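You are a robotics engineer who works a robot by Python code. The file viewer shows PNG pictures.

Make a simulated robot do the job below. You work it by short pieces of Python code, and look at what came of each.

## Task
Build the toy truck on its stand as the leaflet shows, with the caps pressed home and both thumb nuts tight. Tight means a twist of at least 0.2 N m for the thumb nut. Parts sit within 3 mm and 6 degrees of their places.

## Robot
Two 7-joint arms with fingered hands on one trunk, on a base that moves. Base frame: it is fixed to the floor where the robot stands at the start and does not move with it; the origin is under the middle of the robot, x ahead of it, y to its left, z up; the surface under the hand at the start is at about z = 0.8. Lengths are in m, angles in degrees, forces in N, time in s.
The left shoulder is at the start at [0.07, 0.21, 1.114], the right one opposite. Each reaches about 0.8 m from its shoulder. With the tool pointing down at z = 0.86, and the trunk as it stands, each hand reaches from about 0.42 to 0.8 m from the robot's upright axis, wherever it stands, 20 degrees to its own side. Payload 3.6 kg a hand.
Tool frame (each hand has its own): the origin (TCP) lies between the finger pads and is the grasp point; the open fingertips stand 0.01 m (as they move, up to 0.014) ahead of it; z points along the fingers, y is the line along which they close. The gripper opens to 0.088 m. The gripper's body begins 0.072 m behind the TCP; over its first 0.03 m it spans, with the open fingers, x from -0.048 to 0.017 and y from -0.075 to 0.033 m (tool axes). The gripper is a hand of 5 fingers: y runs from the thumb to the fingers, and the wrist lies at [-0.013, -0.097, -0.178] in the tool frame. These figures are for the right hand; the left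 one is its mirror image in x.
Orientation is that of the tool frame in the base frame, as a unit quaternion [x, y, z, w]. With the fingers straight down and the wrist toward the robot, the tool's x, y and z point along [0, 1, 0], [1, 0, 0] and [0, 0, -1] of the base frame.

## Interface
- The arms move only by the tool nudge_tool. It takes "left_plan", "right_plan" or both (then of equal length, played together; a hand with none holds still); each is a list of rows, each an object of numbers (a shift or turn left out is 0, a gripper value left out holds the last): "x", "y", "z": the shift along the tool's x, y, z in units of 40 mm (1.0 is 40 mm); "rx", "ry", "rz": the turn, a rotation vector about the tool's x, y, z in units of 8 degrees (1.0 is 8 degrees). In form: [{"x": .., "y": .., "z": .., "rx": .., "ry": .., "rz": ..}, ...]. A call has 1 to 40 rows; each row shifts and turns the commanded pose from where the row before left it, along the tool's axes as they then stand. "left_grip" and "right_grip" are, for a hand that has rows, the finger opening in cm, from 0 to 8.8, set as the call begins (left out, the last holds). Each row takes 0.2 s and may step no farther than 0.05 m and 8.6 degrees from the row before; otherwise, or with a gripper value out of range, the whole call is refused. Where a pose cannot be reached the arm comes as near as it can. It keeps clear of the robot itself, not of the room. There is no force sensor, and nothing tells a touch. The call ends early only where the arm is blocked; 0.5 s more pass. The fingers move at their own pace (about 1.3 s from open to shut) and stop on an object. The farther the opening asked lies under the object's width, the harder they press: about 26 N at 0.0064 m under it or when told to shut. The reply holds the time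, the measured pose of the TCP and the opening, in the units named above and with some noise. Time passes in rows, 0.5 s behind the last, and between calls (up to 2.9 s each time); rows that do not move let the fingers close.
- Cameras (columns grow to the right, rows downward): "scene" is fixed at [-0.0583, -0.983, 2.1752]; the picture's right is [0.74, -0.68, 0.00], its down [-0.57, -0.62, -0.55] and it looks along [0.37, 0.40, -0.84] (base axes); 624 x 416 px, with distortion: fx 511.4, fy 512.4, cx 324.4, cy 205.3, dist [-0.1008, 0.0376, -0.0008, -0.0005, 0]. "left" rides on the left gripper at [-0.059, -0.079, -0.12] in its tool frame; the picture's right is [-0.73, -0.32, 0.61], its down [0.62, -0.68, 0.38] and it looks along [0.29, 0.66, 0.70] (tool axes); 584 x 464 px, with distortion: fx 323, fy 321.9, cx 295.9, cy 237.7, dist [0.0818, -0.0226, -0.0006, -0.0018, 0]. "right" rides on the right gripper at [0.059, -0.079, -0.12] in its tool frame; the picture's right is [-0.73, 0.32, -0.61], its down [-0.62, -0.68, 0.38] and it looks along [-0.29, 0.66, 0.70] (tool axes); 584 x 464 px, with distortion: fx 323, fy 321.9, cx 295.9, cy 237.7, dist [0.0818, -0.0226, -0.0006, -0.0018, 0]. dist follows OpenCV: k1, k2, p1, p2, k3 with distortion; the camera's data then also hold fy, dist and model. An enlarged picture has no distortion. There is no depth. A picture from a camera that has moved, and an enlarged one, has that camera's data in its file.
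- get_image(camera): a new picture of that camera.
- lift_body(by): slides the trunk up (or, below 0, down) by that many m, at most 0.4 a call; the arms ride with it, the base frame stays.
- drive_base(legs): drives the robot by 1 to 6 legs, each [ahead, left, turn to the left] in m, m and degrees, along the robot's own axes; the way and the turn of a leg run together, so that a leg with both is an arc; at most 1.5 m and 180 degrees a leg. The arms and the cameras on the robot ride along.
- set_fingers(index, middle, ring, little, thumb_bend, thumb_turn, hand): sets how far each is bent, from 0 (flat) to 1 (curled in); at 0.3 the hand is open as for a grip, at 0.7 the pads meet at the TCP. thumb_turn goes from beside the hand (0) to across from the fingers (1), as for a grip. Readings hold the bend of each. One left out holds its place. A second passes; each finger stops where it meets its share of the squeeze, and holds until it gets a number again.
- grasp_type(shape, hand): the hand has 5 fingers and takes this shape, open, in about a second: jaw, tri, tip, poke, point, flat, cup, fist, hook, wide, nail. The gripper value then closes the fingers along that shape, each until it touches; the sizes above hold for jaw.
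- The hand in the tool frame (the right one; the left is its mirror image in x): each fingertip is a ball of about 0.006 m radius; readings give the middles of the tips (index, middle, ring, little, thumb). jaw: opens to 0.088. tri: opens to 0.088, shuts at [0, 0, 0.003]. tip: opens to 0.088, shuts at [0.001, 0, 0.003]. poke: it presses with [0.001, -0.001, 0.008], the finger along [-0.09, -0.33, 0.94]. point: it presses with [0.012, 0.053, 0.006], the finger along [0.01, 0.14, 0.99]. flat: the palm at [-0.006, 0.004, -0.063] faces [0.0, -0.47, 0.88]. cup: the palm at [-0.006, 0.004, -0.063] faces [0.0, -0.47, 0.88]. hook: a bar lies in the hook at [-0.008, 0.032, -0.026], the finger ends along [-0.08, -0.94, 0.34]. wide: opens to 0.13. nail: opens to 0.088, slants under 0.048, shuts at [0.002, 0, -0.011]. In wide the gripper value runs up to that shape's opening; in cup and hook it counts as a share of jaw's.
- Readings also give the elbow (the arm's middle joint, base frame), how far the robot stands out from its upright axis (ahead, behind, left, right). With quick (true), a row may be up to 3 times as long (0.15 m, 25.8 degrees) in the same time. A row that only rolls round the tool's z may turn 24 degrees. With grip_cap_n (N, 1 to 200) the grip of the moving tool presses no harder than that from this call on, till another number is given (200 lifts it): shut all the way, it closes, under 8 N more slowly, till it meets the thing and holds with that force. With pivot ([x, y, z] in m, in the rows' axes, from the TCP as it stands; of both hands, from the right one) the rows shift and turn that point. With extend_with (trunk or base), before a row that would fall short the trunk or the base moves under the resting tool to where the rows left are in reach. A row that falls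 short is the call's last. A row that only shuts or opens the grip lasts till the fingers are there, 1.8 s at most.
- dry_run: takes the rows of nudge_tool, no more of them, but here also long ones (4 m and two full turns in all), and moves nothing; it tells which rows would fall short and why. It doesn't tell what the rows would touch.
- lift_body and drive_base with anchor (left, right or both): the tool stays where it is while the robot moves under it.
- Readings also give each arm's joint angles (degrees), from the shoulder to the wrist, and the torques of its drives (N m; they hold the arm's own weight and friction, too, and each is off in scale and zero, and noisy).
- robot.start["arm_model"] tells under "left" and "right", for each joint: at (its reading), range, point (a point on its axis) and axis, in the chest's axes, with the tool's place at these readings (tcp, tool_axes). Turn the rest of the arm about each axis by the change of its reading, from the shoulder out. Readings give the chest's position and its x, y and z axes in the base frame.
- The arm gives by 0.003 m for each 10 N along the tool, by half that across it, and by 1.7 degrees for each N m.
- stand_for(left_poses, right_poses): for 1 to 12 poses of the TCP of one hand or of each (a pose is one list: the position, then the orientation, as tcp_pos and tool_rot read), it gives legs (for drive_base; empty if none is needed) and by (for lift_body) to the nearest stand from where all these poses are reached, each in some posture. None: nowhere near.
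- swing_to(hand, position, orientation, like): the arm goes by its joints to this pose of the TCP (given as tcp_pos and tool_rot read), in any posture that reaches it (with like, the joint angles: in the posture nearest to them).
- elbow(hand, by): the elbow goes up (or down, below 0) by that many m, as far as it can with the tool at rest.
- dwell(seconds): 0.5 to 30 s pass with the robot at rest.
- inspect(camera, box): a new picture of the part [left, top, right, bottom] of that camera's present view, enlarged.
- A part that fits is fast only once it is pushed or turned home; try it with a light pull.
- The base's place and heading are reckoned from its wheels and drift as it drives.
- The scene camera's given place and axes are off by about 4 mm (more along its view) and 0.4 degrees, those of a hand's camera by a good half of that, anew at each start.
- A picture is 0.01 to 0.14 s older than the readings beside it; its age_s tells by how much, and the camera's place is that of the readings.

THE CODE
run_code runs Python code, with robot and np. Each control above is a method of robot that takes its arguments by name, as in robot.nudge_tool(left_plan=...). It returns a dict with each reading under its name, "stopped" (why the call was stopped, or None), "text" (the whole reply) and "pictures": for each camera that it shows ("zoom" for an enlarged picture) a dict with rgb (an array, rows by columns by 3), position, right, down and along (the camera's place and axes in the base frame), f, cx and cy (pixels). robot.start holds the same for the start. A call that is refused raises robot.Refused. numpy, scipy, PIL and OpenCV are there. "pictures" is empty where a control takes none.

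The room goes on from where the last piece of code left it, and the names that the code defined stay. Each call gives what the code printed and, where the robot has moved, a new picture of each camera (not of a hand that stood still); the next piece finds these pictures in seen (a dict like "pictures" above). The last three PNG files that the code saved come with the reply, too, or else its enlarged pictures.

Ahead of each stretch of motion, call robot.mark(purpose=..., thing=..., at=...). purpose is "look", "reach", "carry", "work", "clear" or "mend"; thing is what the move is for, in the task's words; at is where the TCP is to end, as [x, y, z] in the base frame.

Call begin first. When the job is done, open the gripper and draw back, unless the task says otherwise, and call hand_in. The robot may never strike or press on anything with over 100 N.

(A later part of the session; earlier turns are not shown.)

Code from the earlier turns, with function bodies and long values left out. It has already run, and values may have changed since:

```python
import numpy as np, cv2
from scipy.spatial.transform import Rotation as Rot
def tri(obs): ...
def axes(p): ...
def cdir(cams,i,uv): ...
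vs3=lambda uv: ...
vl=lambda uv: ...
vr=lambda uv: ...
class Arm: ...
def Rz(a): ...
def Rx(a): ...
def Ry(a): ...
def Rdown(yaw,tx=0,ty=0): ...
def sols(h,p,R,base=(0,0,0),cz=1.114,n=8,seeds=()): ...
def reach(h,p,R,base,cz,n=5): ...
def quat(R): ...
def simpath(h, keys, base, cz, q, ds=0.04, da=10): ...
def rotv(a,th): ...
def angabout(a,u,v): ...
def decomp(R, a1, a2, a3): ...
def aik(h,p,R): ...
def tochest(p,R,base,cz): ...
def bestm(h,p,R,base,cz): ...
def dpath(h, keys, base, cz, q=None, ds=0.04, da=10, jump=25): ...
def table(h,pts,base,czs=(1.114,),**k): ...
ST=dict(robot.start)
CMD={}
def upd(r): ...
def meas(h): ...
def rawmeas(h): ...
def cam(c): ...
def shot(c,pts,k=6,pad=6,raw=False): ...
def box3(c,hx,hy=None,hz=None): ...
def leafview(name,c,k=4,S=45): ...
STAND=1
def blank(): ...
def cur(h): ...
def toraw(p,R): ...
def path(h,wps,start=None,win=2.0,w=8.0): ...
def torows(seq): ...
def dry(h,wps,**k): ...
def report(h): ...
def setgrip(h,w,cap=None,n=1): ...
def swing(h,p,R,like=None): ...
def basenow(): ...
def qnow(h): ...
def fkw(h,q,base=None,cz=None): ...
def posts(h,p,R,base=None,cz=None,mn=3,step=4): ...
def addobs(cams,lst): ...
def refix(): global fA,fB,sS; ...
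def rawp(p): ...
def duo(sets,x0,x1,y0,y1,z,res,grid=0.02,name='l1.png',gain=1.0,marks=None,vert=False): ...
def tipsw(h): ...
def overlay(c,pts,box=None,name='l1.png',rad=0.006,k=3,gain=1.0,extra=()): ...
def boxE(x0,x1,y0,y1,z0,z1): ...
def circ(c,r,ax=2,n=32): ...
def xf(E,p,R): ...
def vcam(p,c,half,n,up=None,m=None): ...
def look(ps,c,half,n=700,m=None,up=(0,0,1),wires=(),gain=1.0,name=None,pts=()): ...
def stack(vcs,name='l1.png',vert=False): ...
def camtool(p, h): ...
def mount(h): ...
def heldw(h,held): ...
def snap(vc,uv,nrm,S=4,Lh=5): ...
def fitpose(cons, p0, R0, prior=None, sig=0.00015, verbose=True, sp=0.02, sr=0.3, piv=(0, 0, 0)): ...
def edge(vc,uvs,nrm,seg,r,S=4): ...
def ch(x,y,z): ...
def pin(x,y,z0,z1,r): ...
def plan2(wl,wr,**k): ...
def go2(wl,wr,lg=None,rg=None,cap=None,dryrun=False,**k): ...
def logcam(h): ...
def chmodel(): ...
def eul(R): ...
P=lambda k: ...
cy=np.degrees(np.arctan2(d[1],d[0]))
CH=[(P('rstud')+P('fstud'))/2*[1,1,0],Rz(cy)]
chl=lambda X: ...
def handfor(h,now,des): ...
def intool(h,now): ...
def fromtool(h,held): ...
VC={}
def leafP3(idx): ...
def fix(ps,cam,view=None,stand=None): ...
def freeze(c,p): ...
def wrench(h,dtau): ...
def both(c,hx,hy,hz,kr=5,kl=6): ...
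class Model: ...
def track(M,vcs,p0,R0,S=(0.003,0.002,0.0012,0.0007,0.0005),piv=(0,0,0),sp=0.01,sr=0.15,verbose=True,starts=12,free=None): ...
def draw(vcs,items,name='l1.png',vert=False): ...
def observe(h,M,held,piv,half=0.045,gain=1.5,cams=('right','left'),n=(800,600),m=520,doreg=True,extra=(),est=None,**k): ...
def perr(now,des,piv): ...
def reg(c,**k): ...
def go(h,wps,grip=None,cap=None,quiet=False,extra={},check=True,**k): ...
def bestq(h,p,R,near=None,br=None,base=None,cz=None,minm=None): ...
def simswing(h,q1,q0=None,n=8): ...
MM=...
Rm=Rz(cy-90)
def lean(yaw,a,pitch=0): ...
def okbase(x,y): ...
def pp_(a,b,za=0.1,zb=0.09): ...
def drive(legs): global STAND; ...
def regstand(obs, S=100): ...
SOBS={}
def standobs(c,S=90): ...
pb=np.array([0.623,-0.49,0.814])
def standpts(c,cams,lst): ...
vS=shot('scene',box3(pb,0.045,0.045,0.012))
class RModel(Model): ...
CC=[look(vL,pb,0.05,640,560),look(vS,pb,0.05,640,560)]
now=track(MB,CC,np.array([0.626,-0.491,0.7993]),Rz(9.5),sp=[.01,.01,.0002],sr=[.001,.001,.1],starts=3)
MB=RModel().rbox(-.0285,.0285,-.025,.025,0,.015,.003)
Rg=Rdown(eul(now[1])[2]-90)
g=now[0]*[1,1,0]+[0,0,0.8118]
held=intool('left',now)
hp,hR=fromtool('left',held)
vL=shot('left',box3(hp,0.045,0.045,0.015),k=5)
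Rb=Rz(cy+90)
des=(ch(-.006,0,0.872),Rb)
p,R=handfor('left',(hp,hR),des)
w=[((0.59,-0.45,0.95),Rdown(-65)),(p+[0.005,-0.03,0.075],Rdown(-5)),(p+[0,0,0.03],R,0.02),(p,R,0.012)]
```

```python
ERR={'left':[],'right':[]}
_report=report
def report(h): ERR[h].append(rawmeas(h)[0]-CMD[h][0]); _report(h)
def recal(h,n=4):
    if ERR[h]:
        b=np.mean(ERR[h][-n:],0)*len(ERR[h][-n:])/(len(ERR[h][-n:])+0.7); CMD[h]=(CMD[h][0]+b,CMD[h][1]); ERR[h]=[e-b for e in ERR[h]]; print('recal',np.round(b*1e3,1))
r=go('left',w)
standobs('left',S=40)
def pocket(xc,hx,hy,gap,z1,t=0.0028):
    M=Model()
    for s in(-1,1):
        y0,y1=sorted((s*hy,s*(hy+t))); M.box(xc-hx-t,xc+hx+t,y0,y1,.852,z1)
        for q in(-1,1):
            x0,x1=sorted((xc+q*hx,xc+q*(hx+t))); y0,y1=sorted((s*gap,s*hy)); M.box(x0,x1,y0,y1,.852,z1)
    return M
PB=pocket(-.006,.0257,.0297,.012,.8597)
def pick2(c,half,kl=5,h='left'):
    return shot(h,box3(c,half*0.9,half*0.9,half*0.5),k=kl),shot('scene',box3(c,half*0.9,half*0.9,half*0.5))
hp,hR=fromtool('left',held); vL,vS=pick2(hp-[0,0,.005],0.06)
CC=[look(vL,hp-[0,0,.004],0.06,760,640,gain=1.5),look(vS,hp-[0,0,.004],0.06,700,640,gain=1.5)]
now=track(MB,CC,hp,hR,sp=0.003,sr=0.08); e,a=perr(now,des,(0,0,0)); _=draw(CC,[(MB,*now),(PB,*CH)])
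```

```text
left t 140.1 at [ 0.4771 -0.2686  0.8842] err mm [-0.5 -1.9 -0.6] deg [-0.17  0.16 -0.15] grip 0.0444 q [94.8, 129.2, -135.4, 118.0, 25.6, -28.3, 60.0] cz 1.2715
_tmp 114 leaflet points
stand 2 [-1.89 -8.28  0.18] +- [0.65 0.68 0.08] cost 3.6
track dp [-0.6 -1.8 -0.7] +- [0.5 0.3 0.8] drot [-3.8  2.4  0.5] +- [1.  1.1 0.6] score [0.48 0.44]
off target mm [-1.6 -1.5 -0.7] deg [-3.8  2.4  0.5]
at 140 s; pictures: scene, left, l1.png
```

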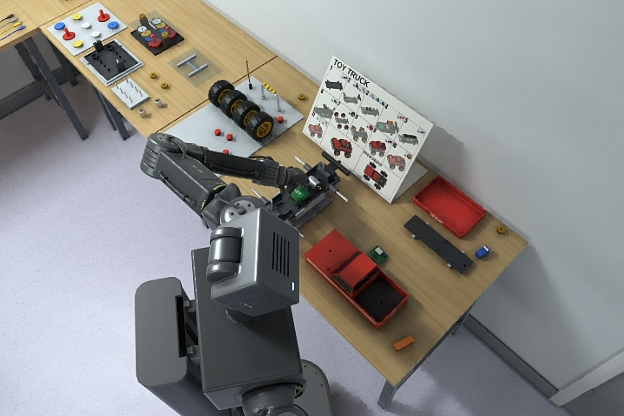

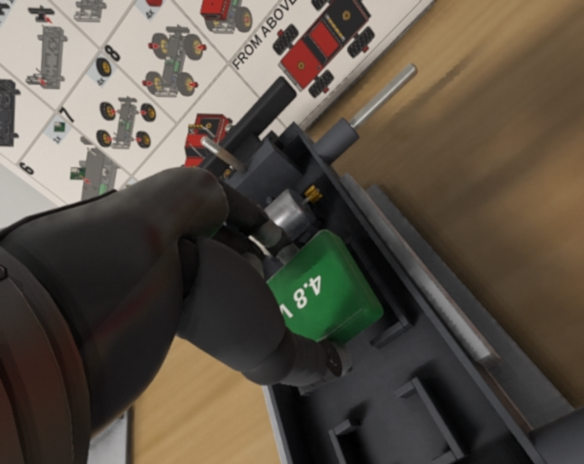

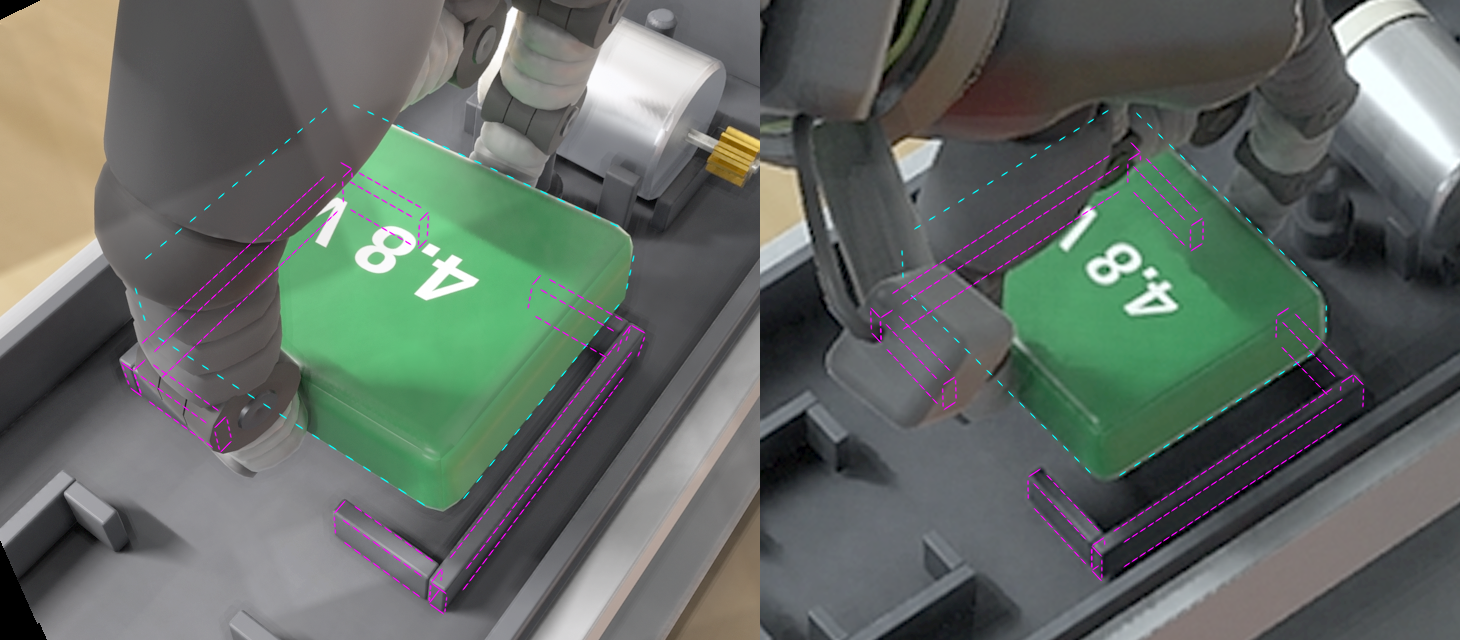

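```python
held=intool('left',now); des=(ch(-.006,0,0.8522),Rb); p,R=handfor('left',now,des); tau0=np.array(ST['left_joint torques'])
r=go('left',[(p+[0,0,0.012],R,0.004,2),(p,R,0.003)]); reg('left')
hp,hR=fromtool('left',held); vL,vS=pick2(hp,0.06)
CC=[look(vL,hp+[0,0,.008],0.055,640,520,gain=1.5),look(vS,hp+[0,0,.008],0.055,600,520,gain=1.5)]
now=track(MB,CC,hp,hR,sp=0.003,sr=0.08); e,a=perr(now,des,(0,0,0)); _=draw(CC,[(MB,*now)])
print(wrench('left',np.array(ST['left_joint torques'])-tau0))
```

```text
left t 142.6 at [ 0.4778 -0.2671  0.8659] err mm [ 0.1 -1.4  0. ] deg [-0.14  0.07 -0.01] grip 0.0456 q [103.0, 131.8, -142.3, 116.9, 15.6, -31.2, 60.9] cz 1.2715
_tmp 116 leaflet points
reg left [ 0.16 -0.3   0.68 -0.01 -0.03  0.08] cost 3.8
track dp [ 0.8 -4.1 -1.2] +- [0.6 0.4 0.9] drot [-1.8 -5.3 -1.1] +- [1.2 1.7 0.7] score [0.41 0.38]
off target mm [ 0.8 -4.1 -1.2] deg [-1.8 -5.3 -1.1]
[-1.  -0.1 -1.6]
at 143 s; pictures: scene, left, l1.png
```

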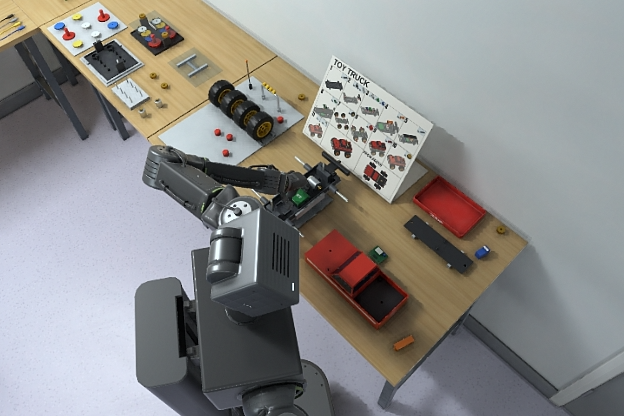

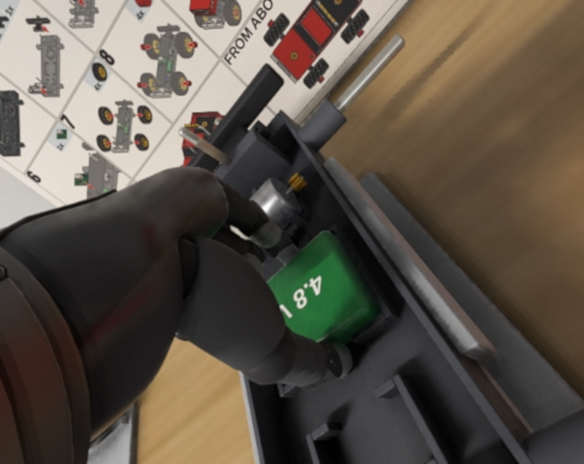

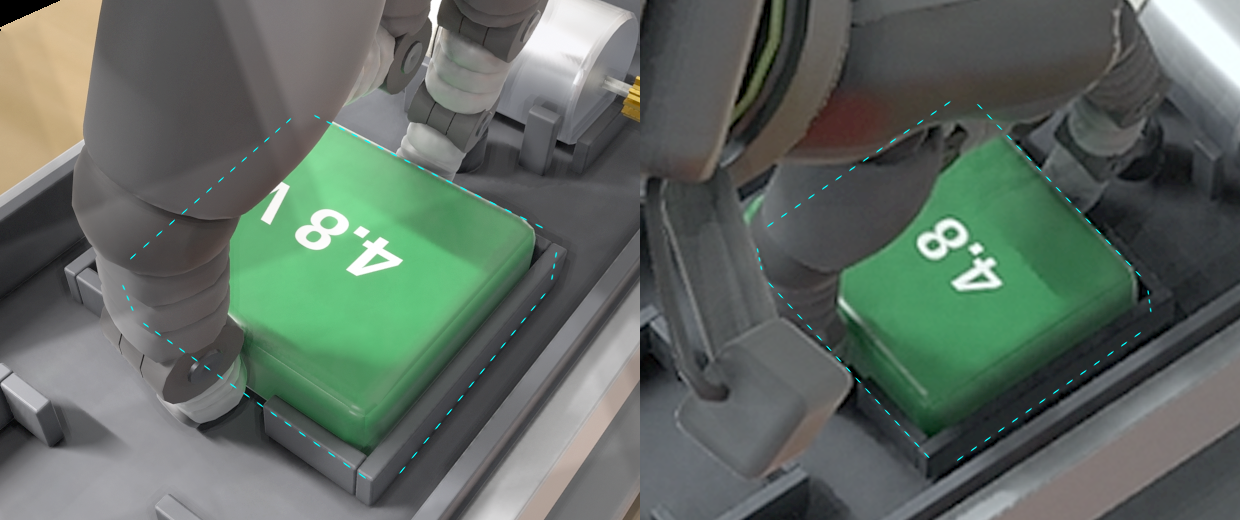

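```python
pc,Rc=cur('left')
robot.mark(purpose='clear',thing='battery',at=[float(pc[0]),float(pc[1]),0.95])
r=setgrip('left',0.0555)
r=go('left',[(pc+[0,0,0.02],Rc,0.008),(pc+[0.01,-0.01,0.1],Rdown(0),0.03),((0.62,-0.60,1.07),Rdown(-10))])
ps=np.array([0.772,-0.773,0.815])
robot.mark(purpose='reach',thing='servo',at=[0.772,-0.773,0.822])
def lift(by):
    z0=ST['chest position'][2]; r=upd(robot.lift_body(by=by))
    for h in CMD: CMD[h]=(CMD[h][0]+[0,0,by],CMD[h][1]); report(h)
    return r
r=lift(-0.11)
vS=shot('scene',box3(ch(0.02,0,.86),.09,.045,.02))
CC=[look(vS,ch(0.02,0,.86),0.08,900,600,gain=1.4)]; _=draw(CC,[(MB,ch(-.006,0,0.852),Rb),(MM,ch(.0617,0,.866),Rm)])
w=[((0.75,-0.755,0.92),Rdown(-8),0.035),((0.765,-0.77,0.885),Rdown(-8),0.015)]
r=dry('left',w+[((0.772,-0.773,0.822),Rdown(-8)),((0.76,-0.76,0.92),Rdown(-8)),((0.45,-0.32,1.0),Rdown(-85)),((0.417,-0.268,0.98),Rdown(-89)),((0.417,-0.268,0.875),Rdown(-89))])
```

```text
left t 144.2 at [ 0.4776 -0.2668  0.8654] err mm [-0.1 -1.1 -0.5] deg [-0.21 -0.01 -0.18] grip 0.0583 q [103.1, 131.9, -142.4, 116.9, 15.5, -31.1, 60.9] cz 1.2715
  tips [[-0.0006, 0.0313, 0.0037], [0.0069, -0.002, -0.0479], [0.021, -0.0035, -0.0544], [0.0316, -0.0054, -0.0585], [0.0004, -0.0392, 0.0029]] bend [0.46, 1.0, 1.0, 1.0, 0.41, 0.99]
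left t 149.0 at [ 0.6203 -0.6004  1.0673] err mm [ 0.3 -0.4 -2.7] deg [-0.25 -0.06 -0.12] grip 0.0562 q [92.6, 71.8, -97.7, 118.7, 52.4, -72.4, 75.1] cz 1.2719
left t 151.0 at [ 0.6215 -0.6018  0.96  ] err mm [ 1.5 -1.8  0. ] deg [-0.25 -0.06 -0.12] grip 0.0562 q [94.3, 71.6, -99.7, 118.6, 52.5, -71.9, 75.5] cz 1.1643
right t 151.0 at [ 0.2777 -1.2181  0.8521] err mm [ 1.1 -0.3  0.7] deg [-0.16  0.04 -0.01] grip 0.0321 q [68.5, 76.2, -91.1, 102.6, 47.2, -34.5, 48.0] cz 1.1643
dry 33 rows: every row is in reach
left fingertips at the last pose, as now bent (base frame): [[0.42, -0.294, 0.87], [0.427, -0.258, 0.914], [0.441, -0.254, 0.92], [0.451, -0.253, 0.926], [0.42, -0.227, 0.872]]
at 151 s; pictures: scene, right, left, l1.png
```

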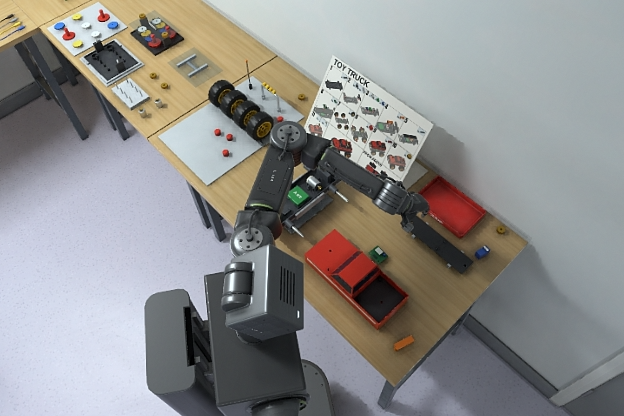

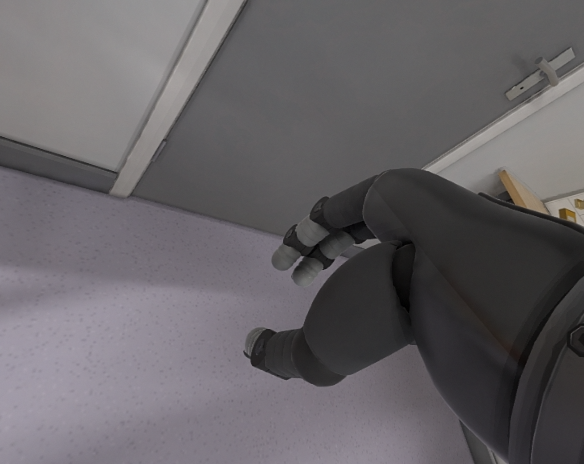

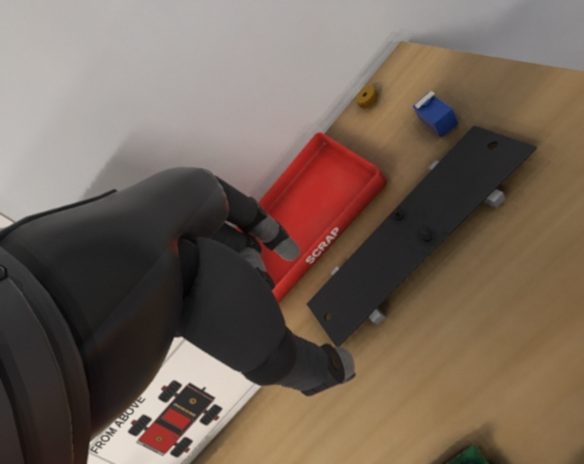

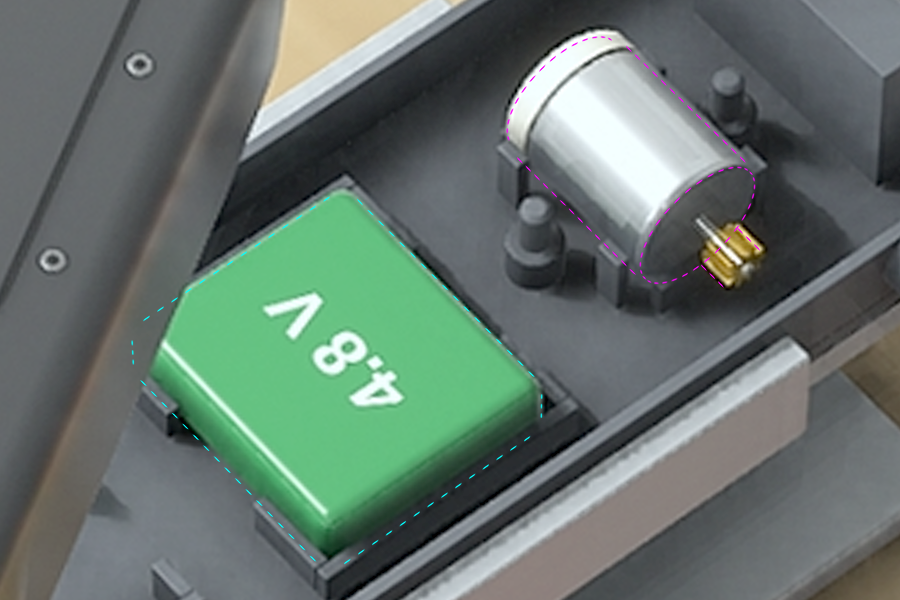

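```python
standobs('left',S=40)
vL,vS=pick2(ps,0.04,6)
a=look(vL,ps,0.032,560,560,gain=1.5); b=look(vS,ps,0.032,560,560,gain=1.5)
SV=boxE(-.02,.02,-.01,.01,0,.024); s0=(np.array([0.771,-0.7725,0.7993]),Rz(-8))
CC=draw([a,b],[xf(SV,*s0)])
pd=np.array([0.697,-0.662,0.8125]); dL=shot('left',box3(pd,.05,.125,.012),k=5); dS=shot('scene',box3(pd,.05,.125,.012))
duo([dL,dS],0.655,0.735,-0.79,-0.535,0.8125,0.0002,0.02,'l2.png',gain=1.8,vert=True)
```

```text
_tmp 41 leaflet points
stand 2 [-1.84 -8.66  0.15] +- [0.55 0.58 0.07] cost 6.7
at 151 s; pictures: l1.png, l2.png
```

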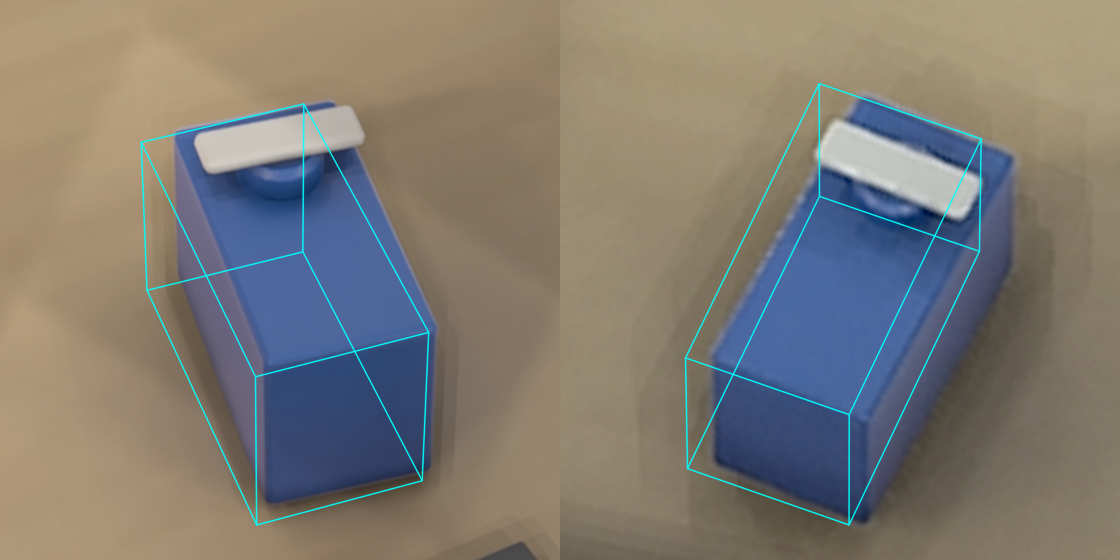

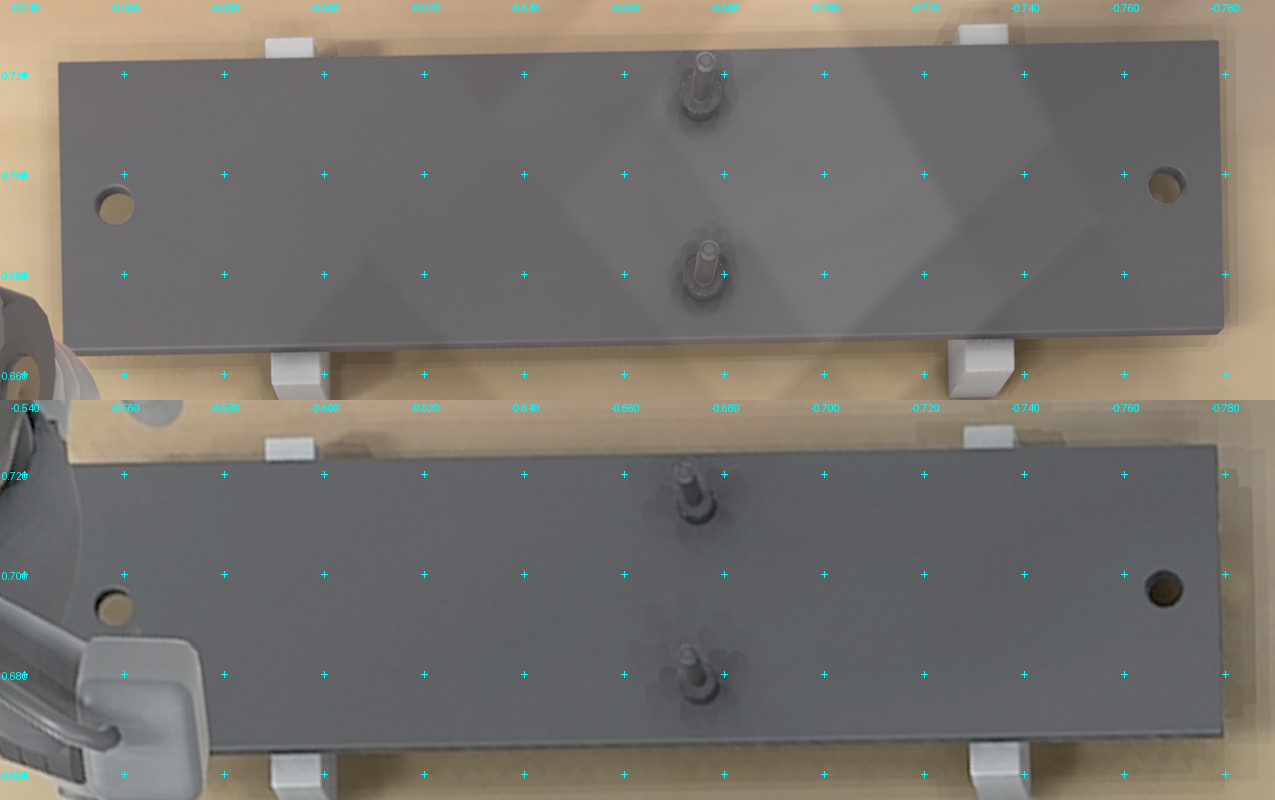

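```python
est=(np.array([0.7725,-0.775,0.7993]),Rz(-10.5))
for hz in(.022,.023,.024):
    M=RModel().rbox(-.02,.02,-.01,.01,0,hz,.001); print(hz,end=' '); o=track(M,CC,*est,sp=[.01,.01,.0002],sr=[.001,.001,.1],starts=4)
for ua,ub in[((196,139),(833,122)),((362,133),(966,217))]: print(tri([(a,np.array(ua)-a['off']),(b,np.array(ub)-b['off'])]))
MS=RModel().rbox(-.02,.02,-.01,.01,0,.023,.001)
now=track(MS,CC,*est,sp=[.01,.01,.0002],sr=[.001,.001,.1],starts=4); _=draw(CC,[(MS,*now)]); print(now[0],eul(now[1]))
```

```text
0.022 track dp [-0.6 -0.8 -0. ] +- [0.3 0.1 0.3] drot [ 0.  -0.  -0.9] +- [0.1 0.1 0.6] score [0.68 0.56]
0.023 track dp [-0.9 -0.6 -0.1] +- [0.3 0.1 0.3] drot [-0.   0.  -1.2] +- [0.1 0.1 0.6] score [0.69 0.58]
0.024 track dp [-1.  -0.6 -0.2] +- [0.3 0.1 0.3] drot [-0.  0. -1.] +- [0.1 0.1 0.6] score [0.68 0.56]
(array([ 0.7846, -0.769 ,  0.8281]), array([0.0002, 0.0002]))
(array([ 0.7767, -0.7865,  0.8276]), array([0.0006, 0.0006]))
track dp [-0.9 -0.6 -0.1] +- [0.3 0.1 0.3] drot [-0.   0.  -1.2] +- [0.1 0.1 0.6] score [0.69 0.58]
[ 0.7716 -0.7756  0.7992] [ -0.     0.   -11.72]
at 151 s; pictures: l1.png
```

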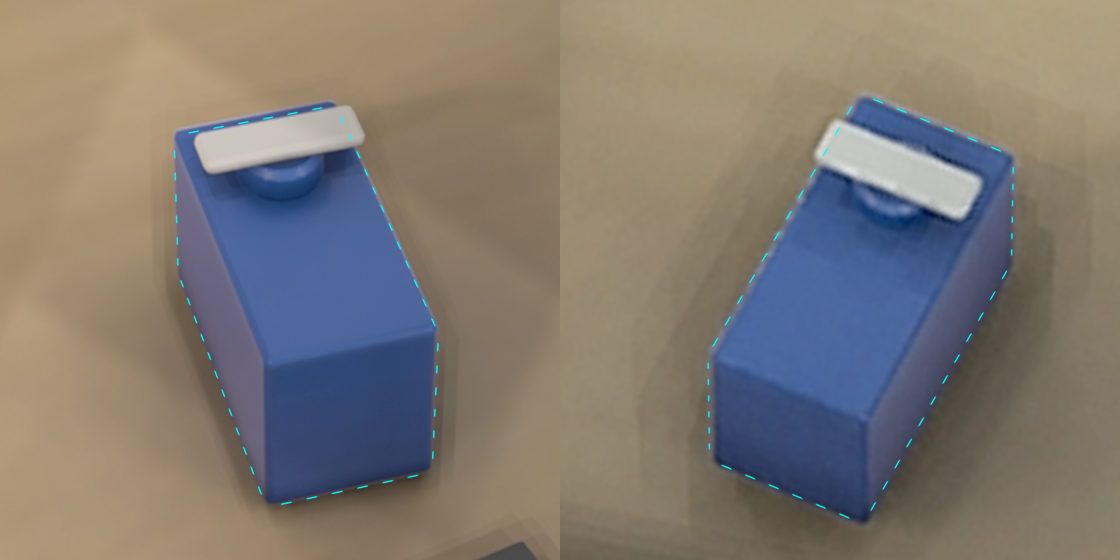

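```python
recal('left')
Rg=Rdown(eul(now[1])[2]); g=now[0]*[1,1,0]+[0,0,0.8213]+Rg@[0,0.003,0]
r=go('left',[(g+[-0.015,0.015,0.085],Rg,0.035),(g+[0,0,0.04],Rg,0.018),(g,Rg,0.008)])
r=setgrip('left',0.034); held=intool('left',now)
robot.mark(purpose='carry',thing='servo',at=[0.4168,-0.2678,0.874])
r=go('left',[(g+[0,0,0.016],Rg,0.008),(g+[-0.01,0.01,0.07],Rg,0.025)])
print(ST['left_fingertips'])
hp,hR=fromtool('left',held); vL=shot('left',box3(hp+[0,0,.012],0.03,0.03,0.02),k=5)
_=draw([look(vL,hp+[0,0,.012],0.04,500,400,gain=1.5)],[(MS,hp,hR)])
Rs_=Rz(cy-90); des=(ch(-.0685,0,0.872),Rs_); p,R=handfor('left',(hp,hR),des)
w=[((0.68,-0.68,0.96),Rdown(-25)),(p+[0.015,-0.06,0.085],Rdown(-85)),(p+[0,0,0.035],R,0.02),(p,R,0.012)]
r=dry('left',w+[(p-[0,0,0.02],R)])
```

```text
recal [ 0.4 -1.  -0.7]
left t 154.7 at [ 0.7748 -0.7778  0.8207] err mm [ 0.3 -1.7 -0.6] deg [ 0.11  0.23 -0.22] grip 0.0562 q [76.9, 18.8, -98.7, 34.6, 64.1, -44.8, 51.2] cz 1.1599
left t 157.0 at [ 0.7736 -0.7774  0.8212] err mm [-0.9 -1.3 -0.1] deg [ 0.18  0.14 -0.31] grip 0.036 q [76.9, 19.1, -98.9, 35.4, 63.7, -44.9, 51.8] cz 1.1598
  tips [[-0.0002, 0.0237, 0.0038], [0.0069, -0.0032, -0.0473], [0.0207, -0.0049, -0.0528], [0.0298, -0.0064, -0.0568], [0.0004, -0.0264, 0.0023]] bend [0.54, 0.98, 1.0, 1.0, 0.53, 1.0]
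left t 159.1 at [ 0.7633 -0.7663  0.8915] err mm [-1.2 -0.1  0.2] deg [ 0.02  0.16 -0.31] grip 0.0348 q [84.3, 29.0, -97.7, 54.8, 60.6, -54.8, 57.7] cz 1.1599
[[-0.0002, 0.0237, 0.0038], [0.0064, -0.0037, -0.0444], [0.0216, -0.0048, -0.0498], [0.03, -0.0063, -0.0553], [0.0009, -0.0264, 0.0037]]
dry 24 rows: every row is in reach
left fingertips at the last pose, as now bent (base frame): [[0.418, -0.285, 0.871], [0.425, -0.259, 0.918], [0.439, -0.257, 0.924], [0.448, -0.256, 0.929], [0.417, -0.236, 0.871]]
at 159 s; pictures: scene, left, l1.png
```

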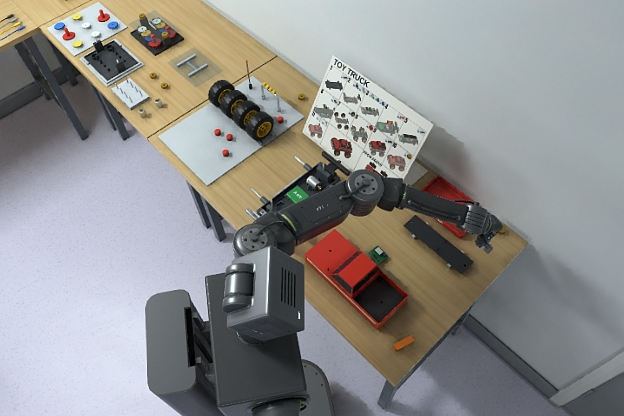

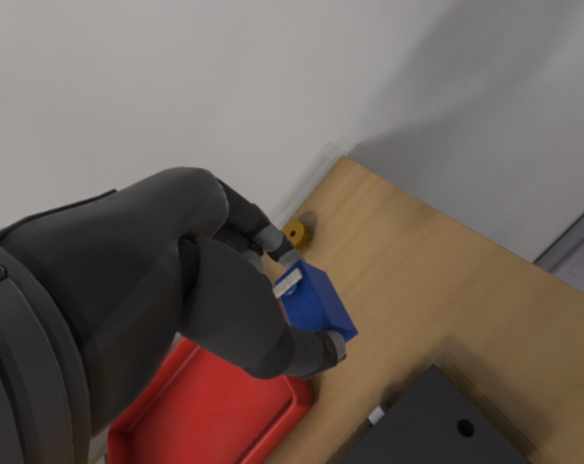

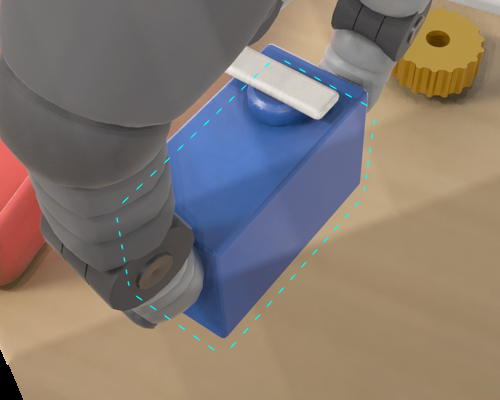

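```python
r=go('left',w); reg('left')
PS=pocket(-.0685,.011,.0207,.012,.8618)
hp,hR=fromtool('left',held); vL,vS=pick2(hp-[0,0,.003],0.05)
CC=[look(vL,hp,0.045,700,640,gain=1.7),look(vS,hp,0.045,640,640,gain=1.7)]
now=track(MS,CC,hp,hR,sp=0.003,sr=0.08); e,a=perr(now,des,(0,0,0)); _=draw(CC,[(MS,*now),(PS,*CH)])
```

```text
left t 165.4 at [ 0.4163 -0.2719  0.8934] err mm [ 1.2 -1.  -0.7] deg [ 0.   -0.11 -0.11] grip 0.0333 q [77.4, 131.4, -103.6, 109.7, 131.2, -65.2, -98.7] cz 1.1586
_tmp no match
track dp [ 0.  -4.  -1.3] +- [0.4 0.6 0.5] drot [0.1 7.7 0.7] +- [3.3 2.  1.3] score [0.56 0.13]
off target mm [ 0.  -4.  -1.3] deg [0.1 7.7 0.7]
at 165 s; pictures: scene, left, l1.png
```

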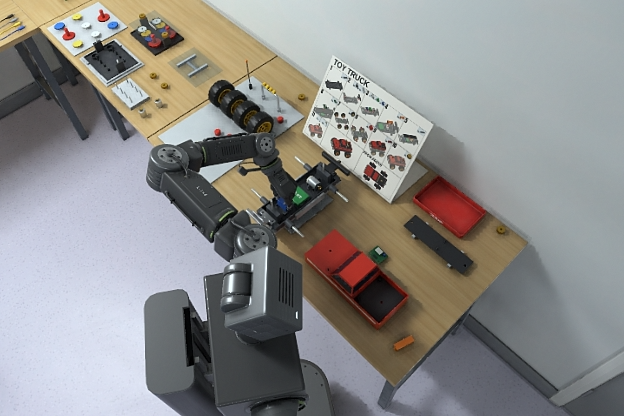

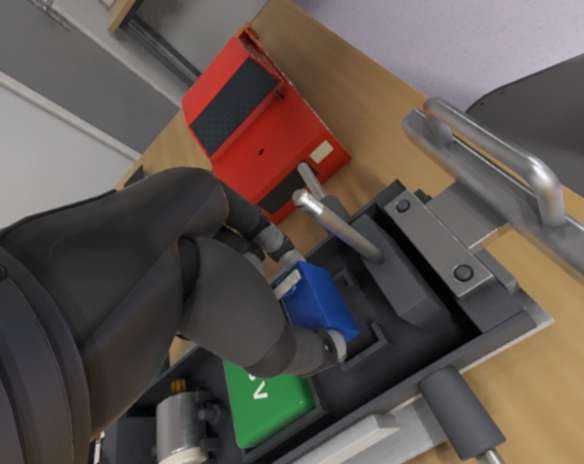

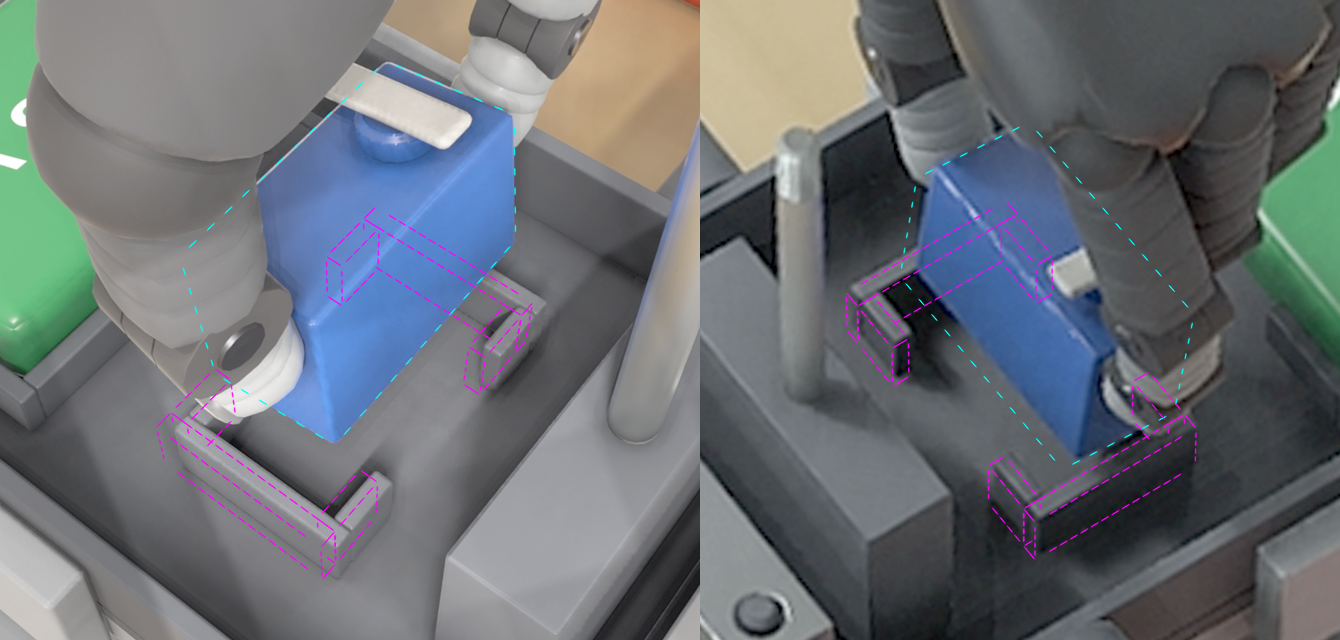

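```python
def chassisM(inner=True):
    M=Model()
    for s in(-1,1):
        x0,x1=sorted((s*.098,s*.112))
        if inner: M.box(x0,x1,-.026,.026,.852,.886,step=0.003)
        y0,y1=sorted((s*.042,s*.045)); M.box(-.135,.135,y0,y1,.849,.868,step=0.008,skip=(1,2))
        for q in(-1,1): M.tube((s*.092,q*.046,.862),(s*.092,q*.071,.862),.009,6).tube((s*.092,q*.074,.862),(s*.092,q*.118,.862),.004,8)
    M.tube((-.105,0,.892),(-.105,0,.935),.003,14).tube((.105,0,.892),(.105,0,.91),.003,7)
    if inner:
        for Q in(PS,PB):
            for k in('P','T','N1','N2','boxes','W'): getattr(M,k).extend(getattr(Q,k))
    return M
MC=chassisM()
def regm(c,M=None,pose=None,ctr=None,half=0.1,n=1100,name=None,k=4,sp=0.0015):
    M=MC if M is None else M; pose=CH if pose is None else pose
    p=cam(c); key=(c,tuple(p['position'])); T=shot(c,box3(ctr,half*0.8,half*0.8,0.02),k=k); vc=look(T,ctr,half,n,int(n*0.8))
    o=vc['position']; piv=pose[1].T@(o-pose[0])
    pp_,RR=track(M,[vc],pose[0],pose[1],piv=piv,sp=sp,sr=np.radians(0.08),starts=8,verbose=False,S=(0.002,0.0012,0.0007,0.0005,0.0004))
    if name: draw([vc],[(M,pp_,RR)],name)
    Rd=pose[1]@RR.T; o2=pose[0]+Rd@(o-pp_); Rc=axes(T[0])
    VC[key]=VC.get(key,0)+np.r_[Rc.T@(o2-o),Rc.T@Rot.from_matrix(Rd).as_rotvec()]
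    print('regm',c,'moved',np.round((o2-o)*1e3,2),np.round(np.degrees(Rot.from_matrix(Rd).as_rotvec()),2))
regm('left',ctr=ch(-.075,0,.865),name='l2.png',half=0.09,n=900)
vL=fix(vL,'left')
CC=[look(vL,hp,0.045,700,640,gain=1.7),look(vS,hp,0.045,640,640,gain=1.7)]
now=track(MS,CC,hp,hR,sp=0.004,sr=0.12,starts=30); e,a=perr(now,des,(0,0,0)); _=draw(CC,[(MS,*now),(PS,*CH)])
```

```text
Traceback (most recent call last):
  File "code81", line 24, in <module>
    regm('left',ctr=ch(-.075,0,.865),name='l2.png',half=0.09,n=900)
    ~~~~^^^^^^^^^^^^^^^^^^^^^^^^^^^^^^^^^^^^^^^^^^^^^^^^^^^^^^^^^^^
  File "code81", line 19, in regm
    pp_,RR=track(M,[vc],pose[0],pose[1],piv=piv,sp=sp,sr=np.radians(0.08),starts=8,verbose=False,S=(0.002,0.0012,0.0007,0.0005,0.0004))
           ~~~~~^^^^^^^^^^^^^^^^^^^^^^^^^^^^^^^^^^^^^^^^^^^^^^^^^^^^^^^^^^^^^^^^^^^^^^^^^^^^^^^^^^^^^^^^^^^^^^^^^^^^^^^^^^^^^^^^^^^^^^^
  File "code54", line 43, in track
    mpp=np.linalg.norm(p0+R0@piv-vc['position'])/vc['f']; im=np.log(vc['rgb'].astype(np.float32)+25); g=cv2.GaussianBlur(im,(0,0),max(0.8,0.00013/mpp))
                                                                                                        ~~~~~~~~~~~~~~~~^^^^^^^^^^^^^^^^^^^^^^^^^^^^^^^
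cv2.error: OpenCV(4.12.0) /io/opencv/modules/imgproc/src/smooth.dispatch.cpp:293: error: (-215:Assertion failed) ksize.width > 0 && ksize.width % 2 == 1 && ksize.height > 0 && ksize.height % 2 == 1 in function 'createGaussianKernels'
at 165 s; pictures: 1196_zoom.png, 1197_zoom.png, 1198_zoom.png
```

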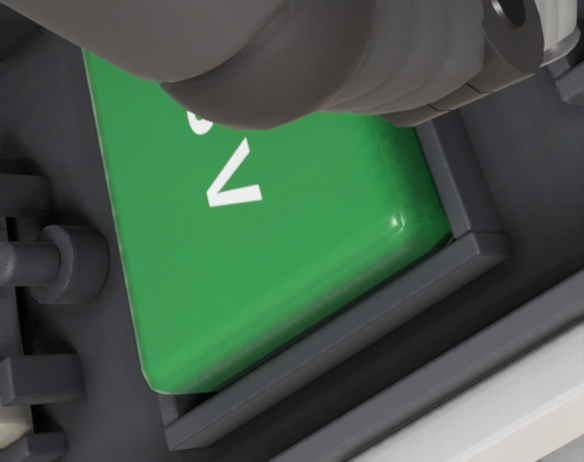

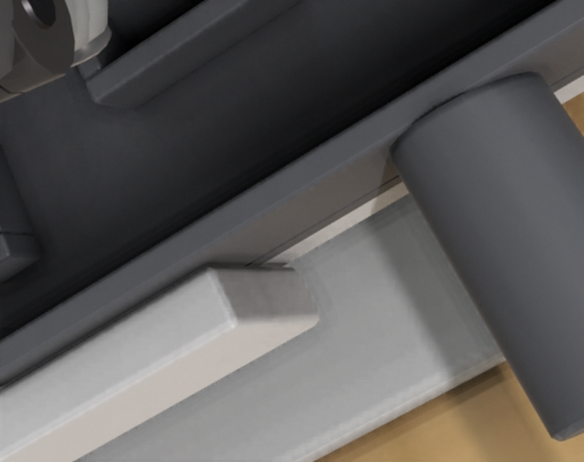

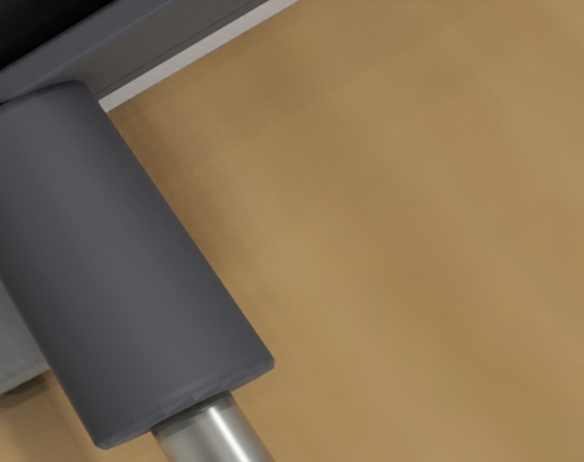

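```python
def regm(c,M=None,pose=None,ctr=None,half=0.1,n=1100,name=None,k=4,sp=0.0015):
    M=MC if M is None else M; pose=CH if pose is None else pose
    p=cam(c); key=(c,tuple(p['position'])); T=shot(c,box3(ctr,half*0.8,half*0.8,0.02),k=k); vc=look(T,ctr,half,n,int(n*0.8),gain=1.4)
    o=vc['position']; piv=pose[1].T@(ctr-pose[0])
    pp_,RR=track(M,[vc],pose[0],pose[1],piv=piv,sp=sp,sr=np.radians(0.1),starts=8,verbose=False,S=(0.002,0.0012,0.0007,0.0005,0.0004))
    if name: draw([vc],[(M,pp_,RR)],name)
    Rd=pose[1]@RR.T; o2=pose[0]+Rd@(o-pp_); Rc=axes(T[0])
    VC[key]=VC.get(key,0)+np.r_[Rc.T@(o2-o),Rc.T@Rot.from_matrix(Rd).as_rotvec()]
    print('regm',c,'moved',np.round((o2-o)*1e3,2),np.round(np.degrees(Rot.from_matrix(Rd).as_rotvec()),2))
regm('left',ctr=ch(-.075,0,.865),name='l2.png',half=0.09,n=800)
vL=fix(vL,'left')
CC=[look(vL,hp,0.045,600,560,gain=1.7),look(vS,hp,0.045,560,560,gain=1.7)]
now=track(MS,CC,hp,hR,sp=0.004,sr=0.12,starts=30); e,a=perr(now,des,(0,0,0)); _=draw(CC,[(MS,*now),(PS,*CH)])
```

```text
regm left moved [ 2.25  0.87 -0.72] [-0.02  0.04  0.04]
track dp [ 2.6 -3.4 -2.3] +- [0.4 0.5 0.4] drot [-0.7  7.4  0.4] +- [2.7 1.8 1. ] score [0.56 0.36]
off target mm [ 2.6 -3.4 -2.3] deg [-0.7  7.4  0.4]
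at 165 s; pictures: l2.png, l1.png
```

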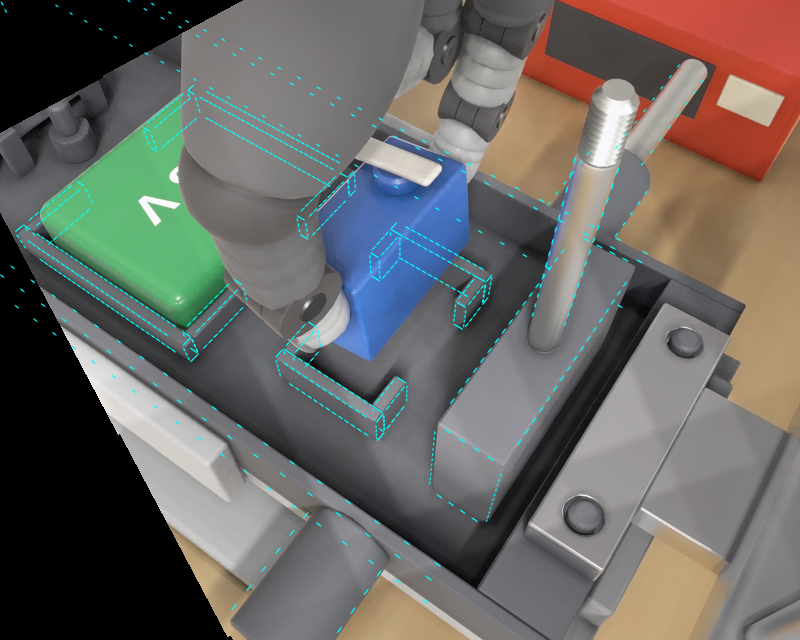

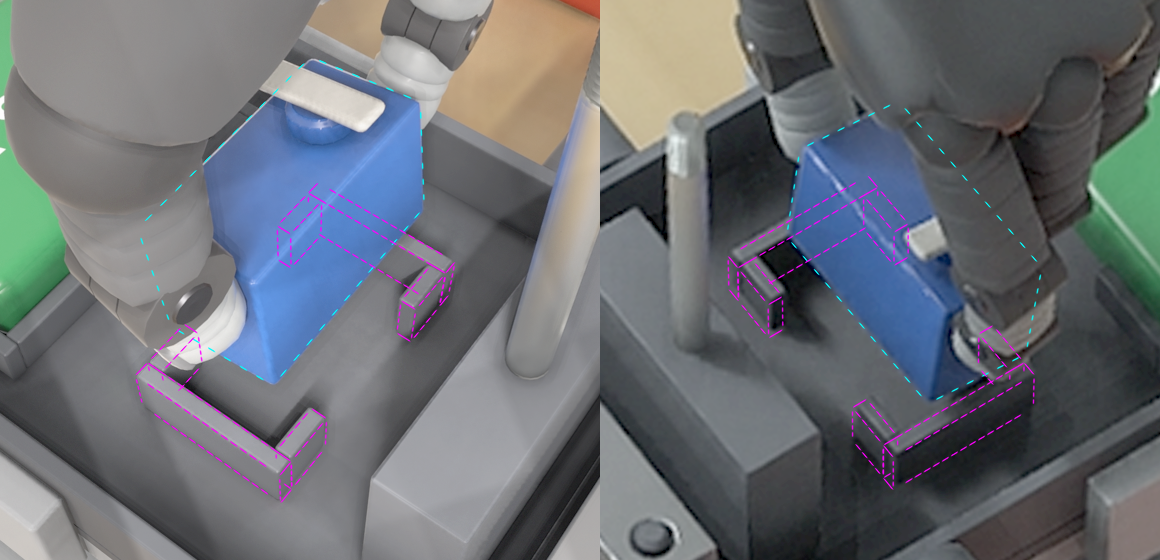

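```python
held=intool('left',now); des=(ch(-.0686,0,0.8526),Ry(2.5)@Rs_); p,R=handfor('left',now,des); tau0=np.array(ST['left_joint torques'])
r=go('left',[(p+[0,0,0.0135],R,0.002,1.6),(p,R,0.003)]); regm('left',ctr=ch(-.075,0,.865),half=0.09,n=800)
hp,hR=fromtool('left',held); vL,vS=pick2(hp+[0,0,.01],0.05)
CC=[look(vL,hp+[0,0,.01],0.04,560,480,gain=1.7),look(vS,hp+[0,0,.01],0.04,560,480,gain=1.7)]
_=draw(CC,[(MS,hp,hR)]); print(wrench('left',np.array(ST['left_joint torques'])-tau0))
```

```text
left t 168.1 at [ 0.4105 -0.2669  0.8748] err mm [ 0.2  0.8 -1.9] deg [-0.03  0.25 -0.19] grip 0.0341 q [79.7, 133.7, -107.8, 111.0, 129.1, -60.9, -103.3] cz 1.1586
regm left moved [1.21 1.29 0.35] [-0.03  0.05 -0.03]
[ 0.5  0.5 -1.5]
at 168 s; pictures: scene, left, l1.png
```

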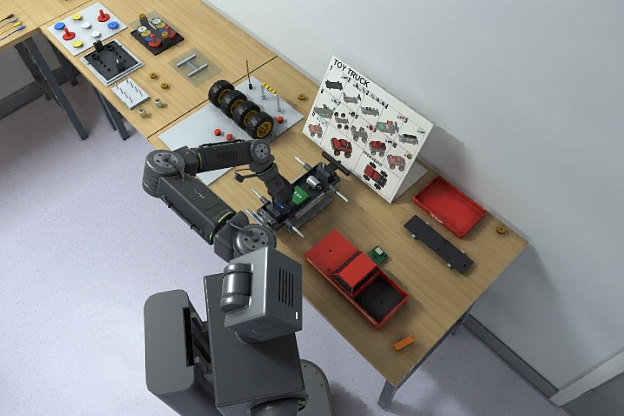

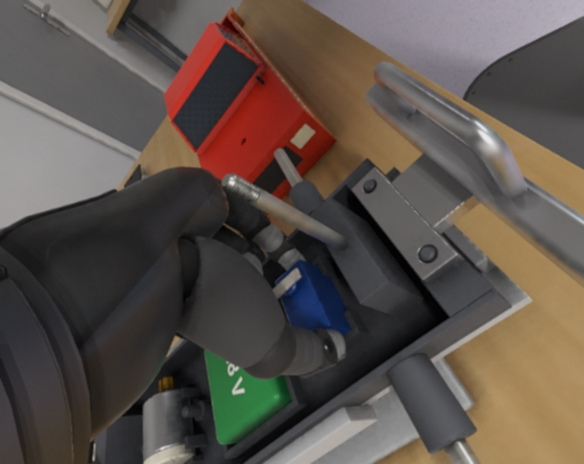

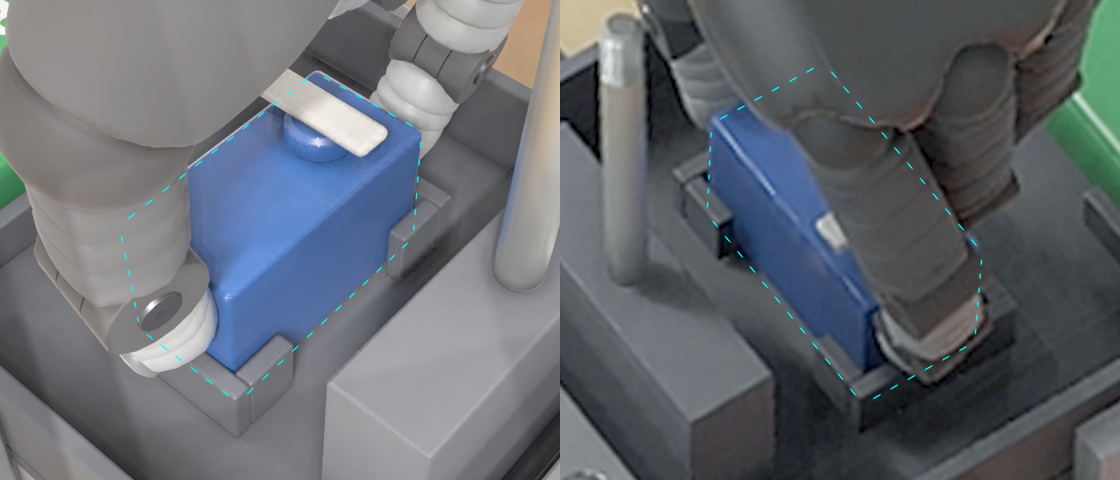

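```python
pc,Rc=cur('left')
robot.mark(purpose='clear',thing='servo',at=[float(pc[0]),float(pc[1]),0.96])
r=setgrip('left',0.047)
r=go('left',[(pc+[0.001,0,0.02],Rc,0.008),(pc+[0.012,-0.005,0.07],Rdown(-90),0.025)])
pcl=np.array([0.394,-0.799,0.818])
robot.mark(purpose='reach',thing='motor clamp',at=[0.394,-0.799,0.822])
r=go('left',[((0.43,-0.36,0.98),Rdown(-92)),((0.40,-0.76,0.96),Rdown(-105)),((0.397,-0.797,0.89),Rdown(-107),0.025)],grip=0.03)
vL,vS=pick2(pcl,0.05)
CC=stack([look(vL,pcl,0.045,700,520,gain=1.2),look(vS,pcl,0.045,700,520,gain=1.2)])
v2=shot('scene',box3(ch(-.02,0,.86),.1,.045,.02))
_=draw([look(v2,ch(-.02,0,.86),0.09,800,560,gain=1.4)],[(MS,ch(-.0685,0,0.852),Rs_)],'l2.png')
```

```text
left t 169.7 at [ 0.4107 -0.2668  0.8746] err mm [ 0.4  0.9 -2.1] deg [ 0.09  0.25 -0.18] grip 0.0488 q [79.7, 133.7, -107.8, 111.0, 129.0, -60.8, -103.3] cz 1.1586
  tips [[-0.0002, 0.0284, 0.0046], [0.0068, -0.003, -0.0395], [0.0206, -0.0065, -0.0471], [0.0303, -0.0073, -0.0521], [-0.0003, -0.0305, 0.0032]] bend [0.48, 0.93, 0.95, 0.97, 0.48, 1.0]
left t 171.6 at [ 0.4247 -0.2726  0.9458] err mm [ 2.4  0.  -0.9] deg [ 0.11 -0.11  0.03] grip 0.0486 q [75.0, 132.7, -93.1, 110.4, 133.5, -72.0, -94.4] cz 1.1586
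left t 176.4 at [ 0.3961 -0.7973  0.8917] err mm [-0.9 -0.3  1.7] deg [-0.02 -0.11 -0.1 ] grip 0.0271 q [63.0, 44.2, -76.0, 118.6, 74.0, -57.3, -5.8] cz 1.1588
at 176 s; pictures: scene, left, l1.png, l2.png
```

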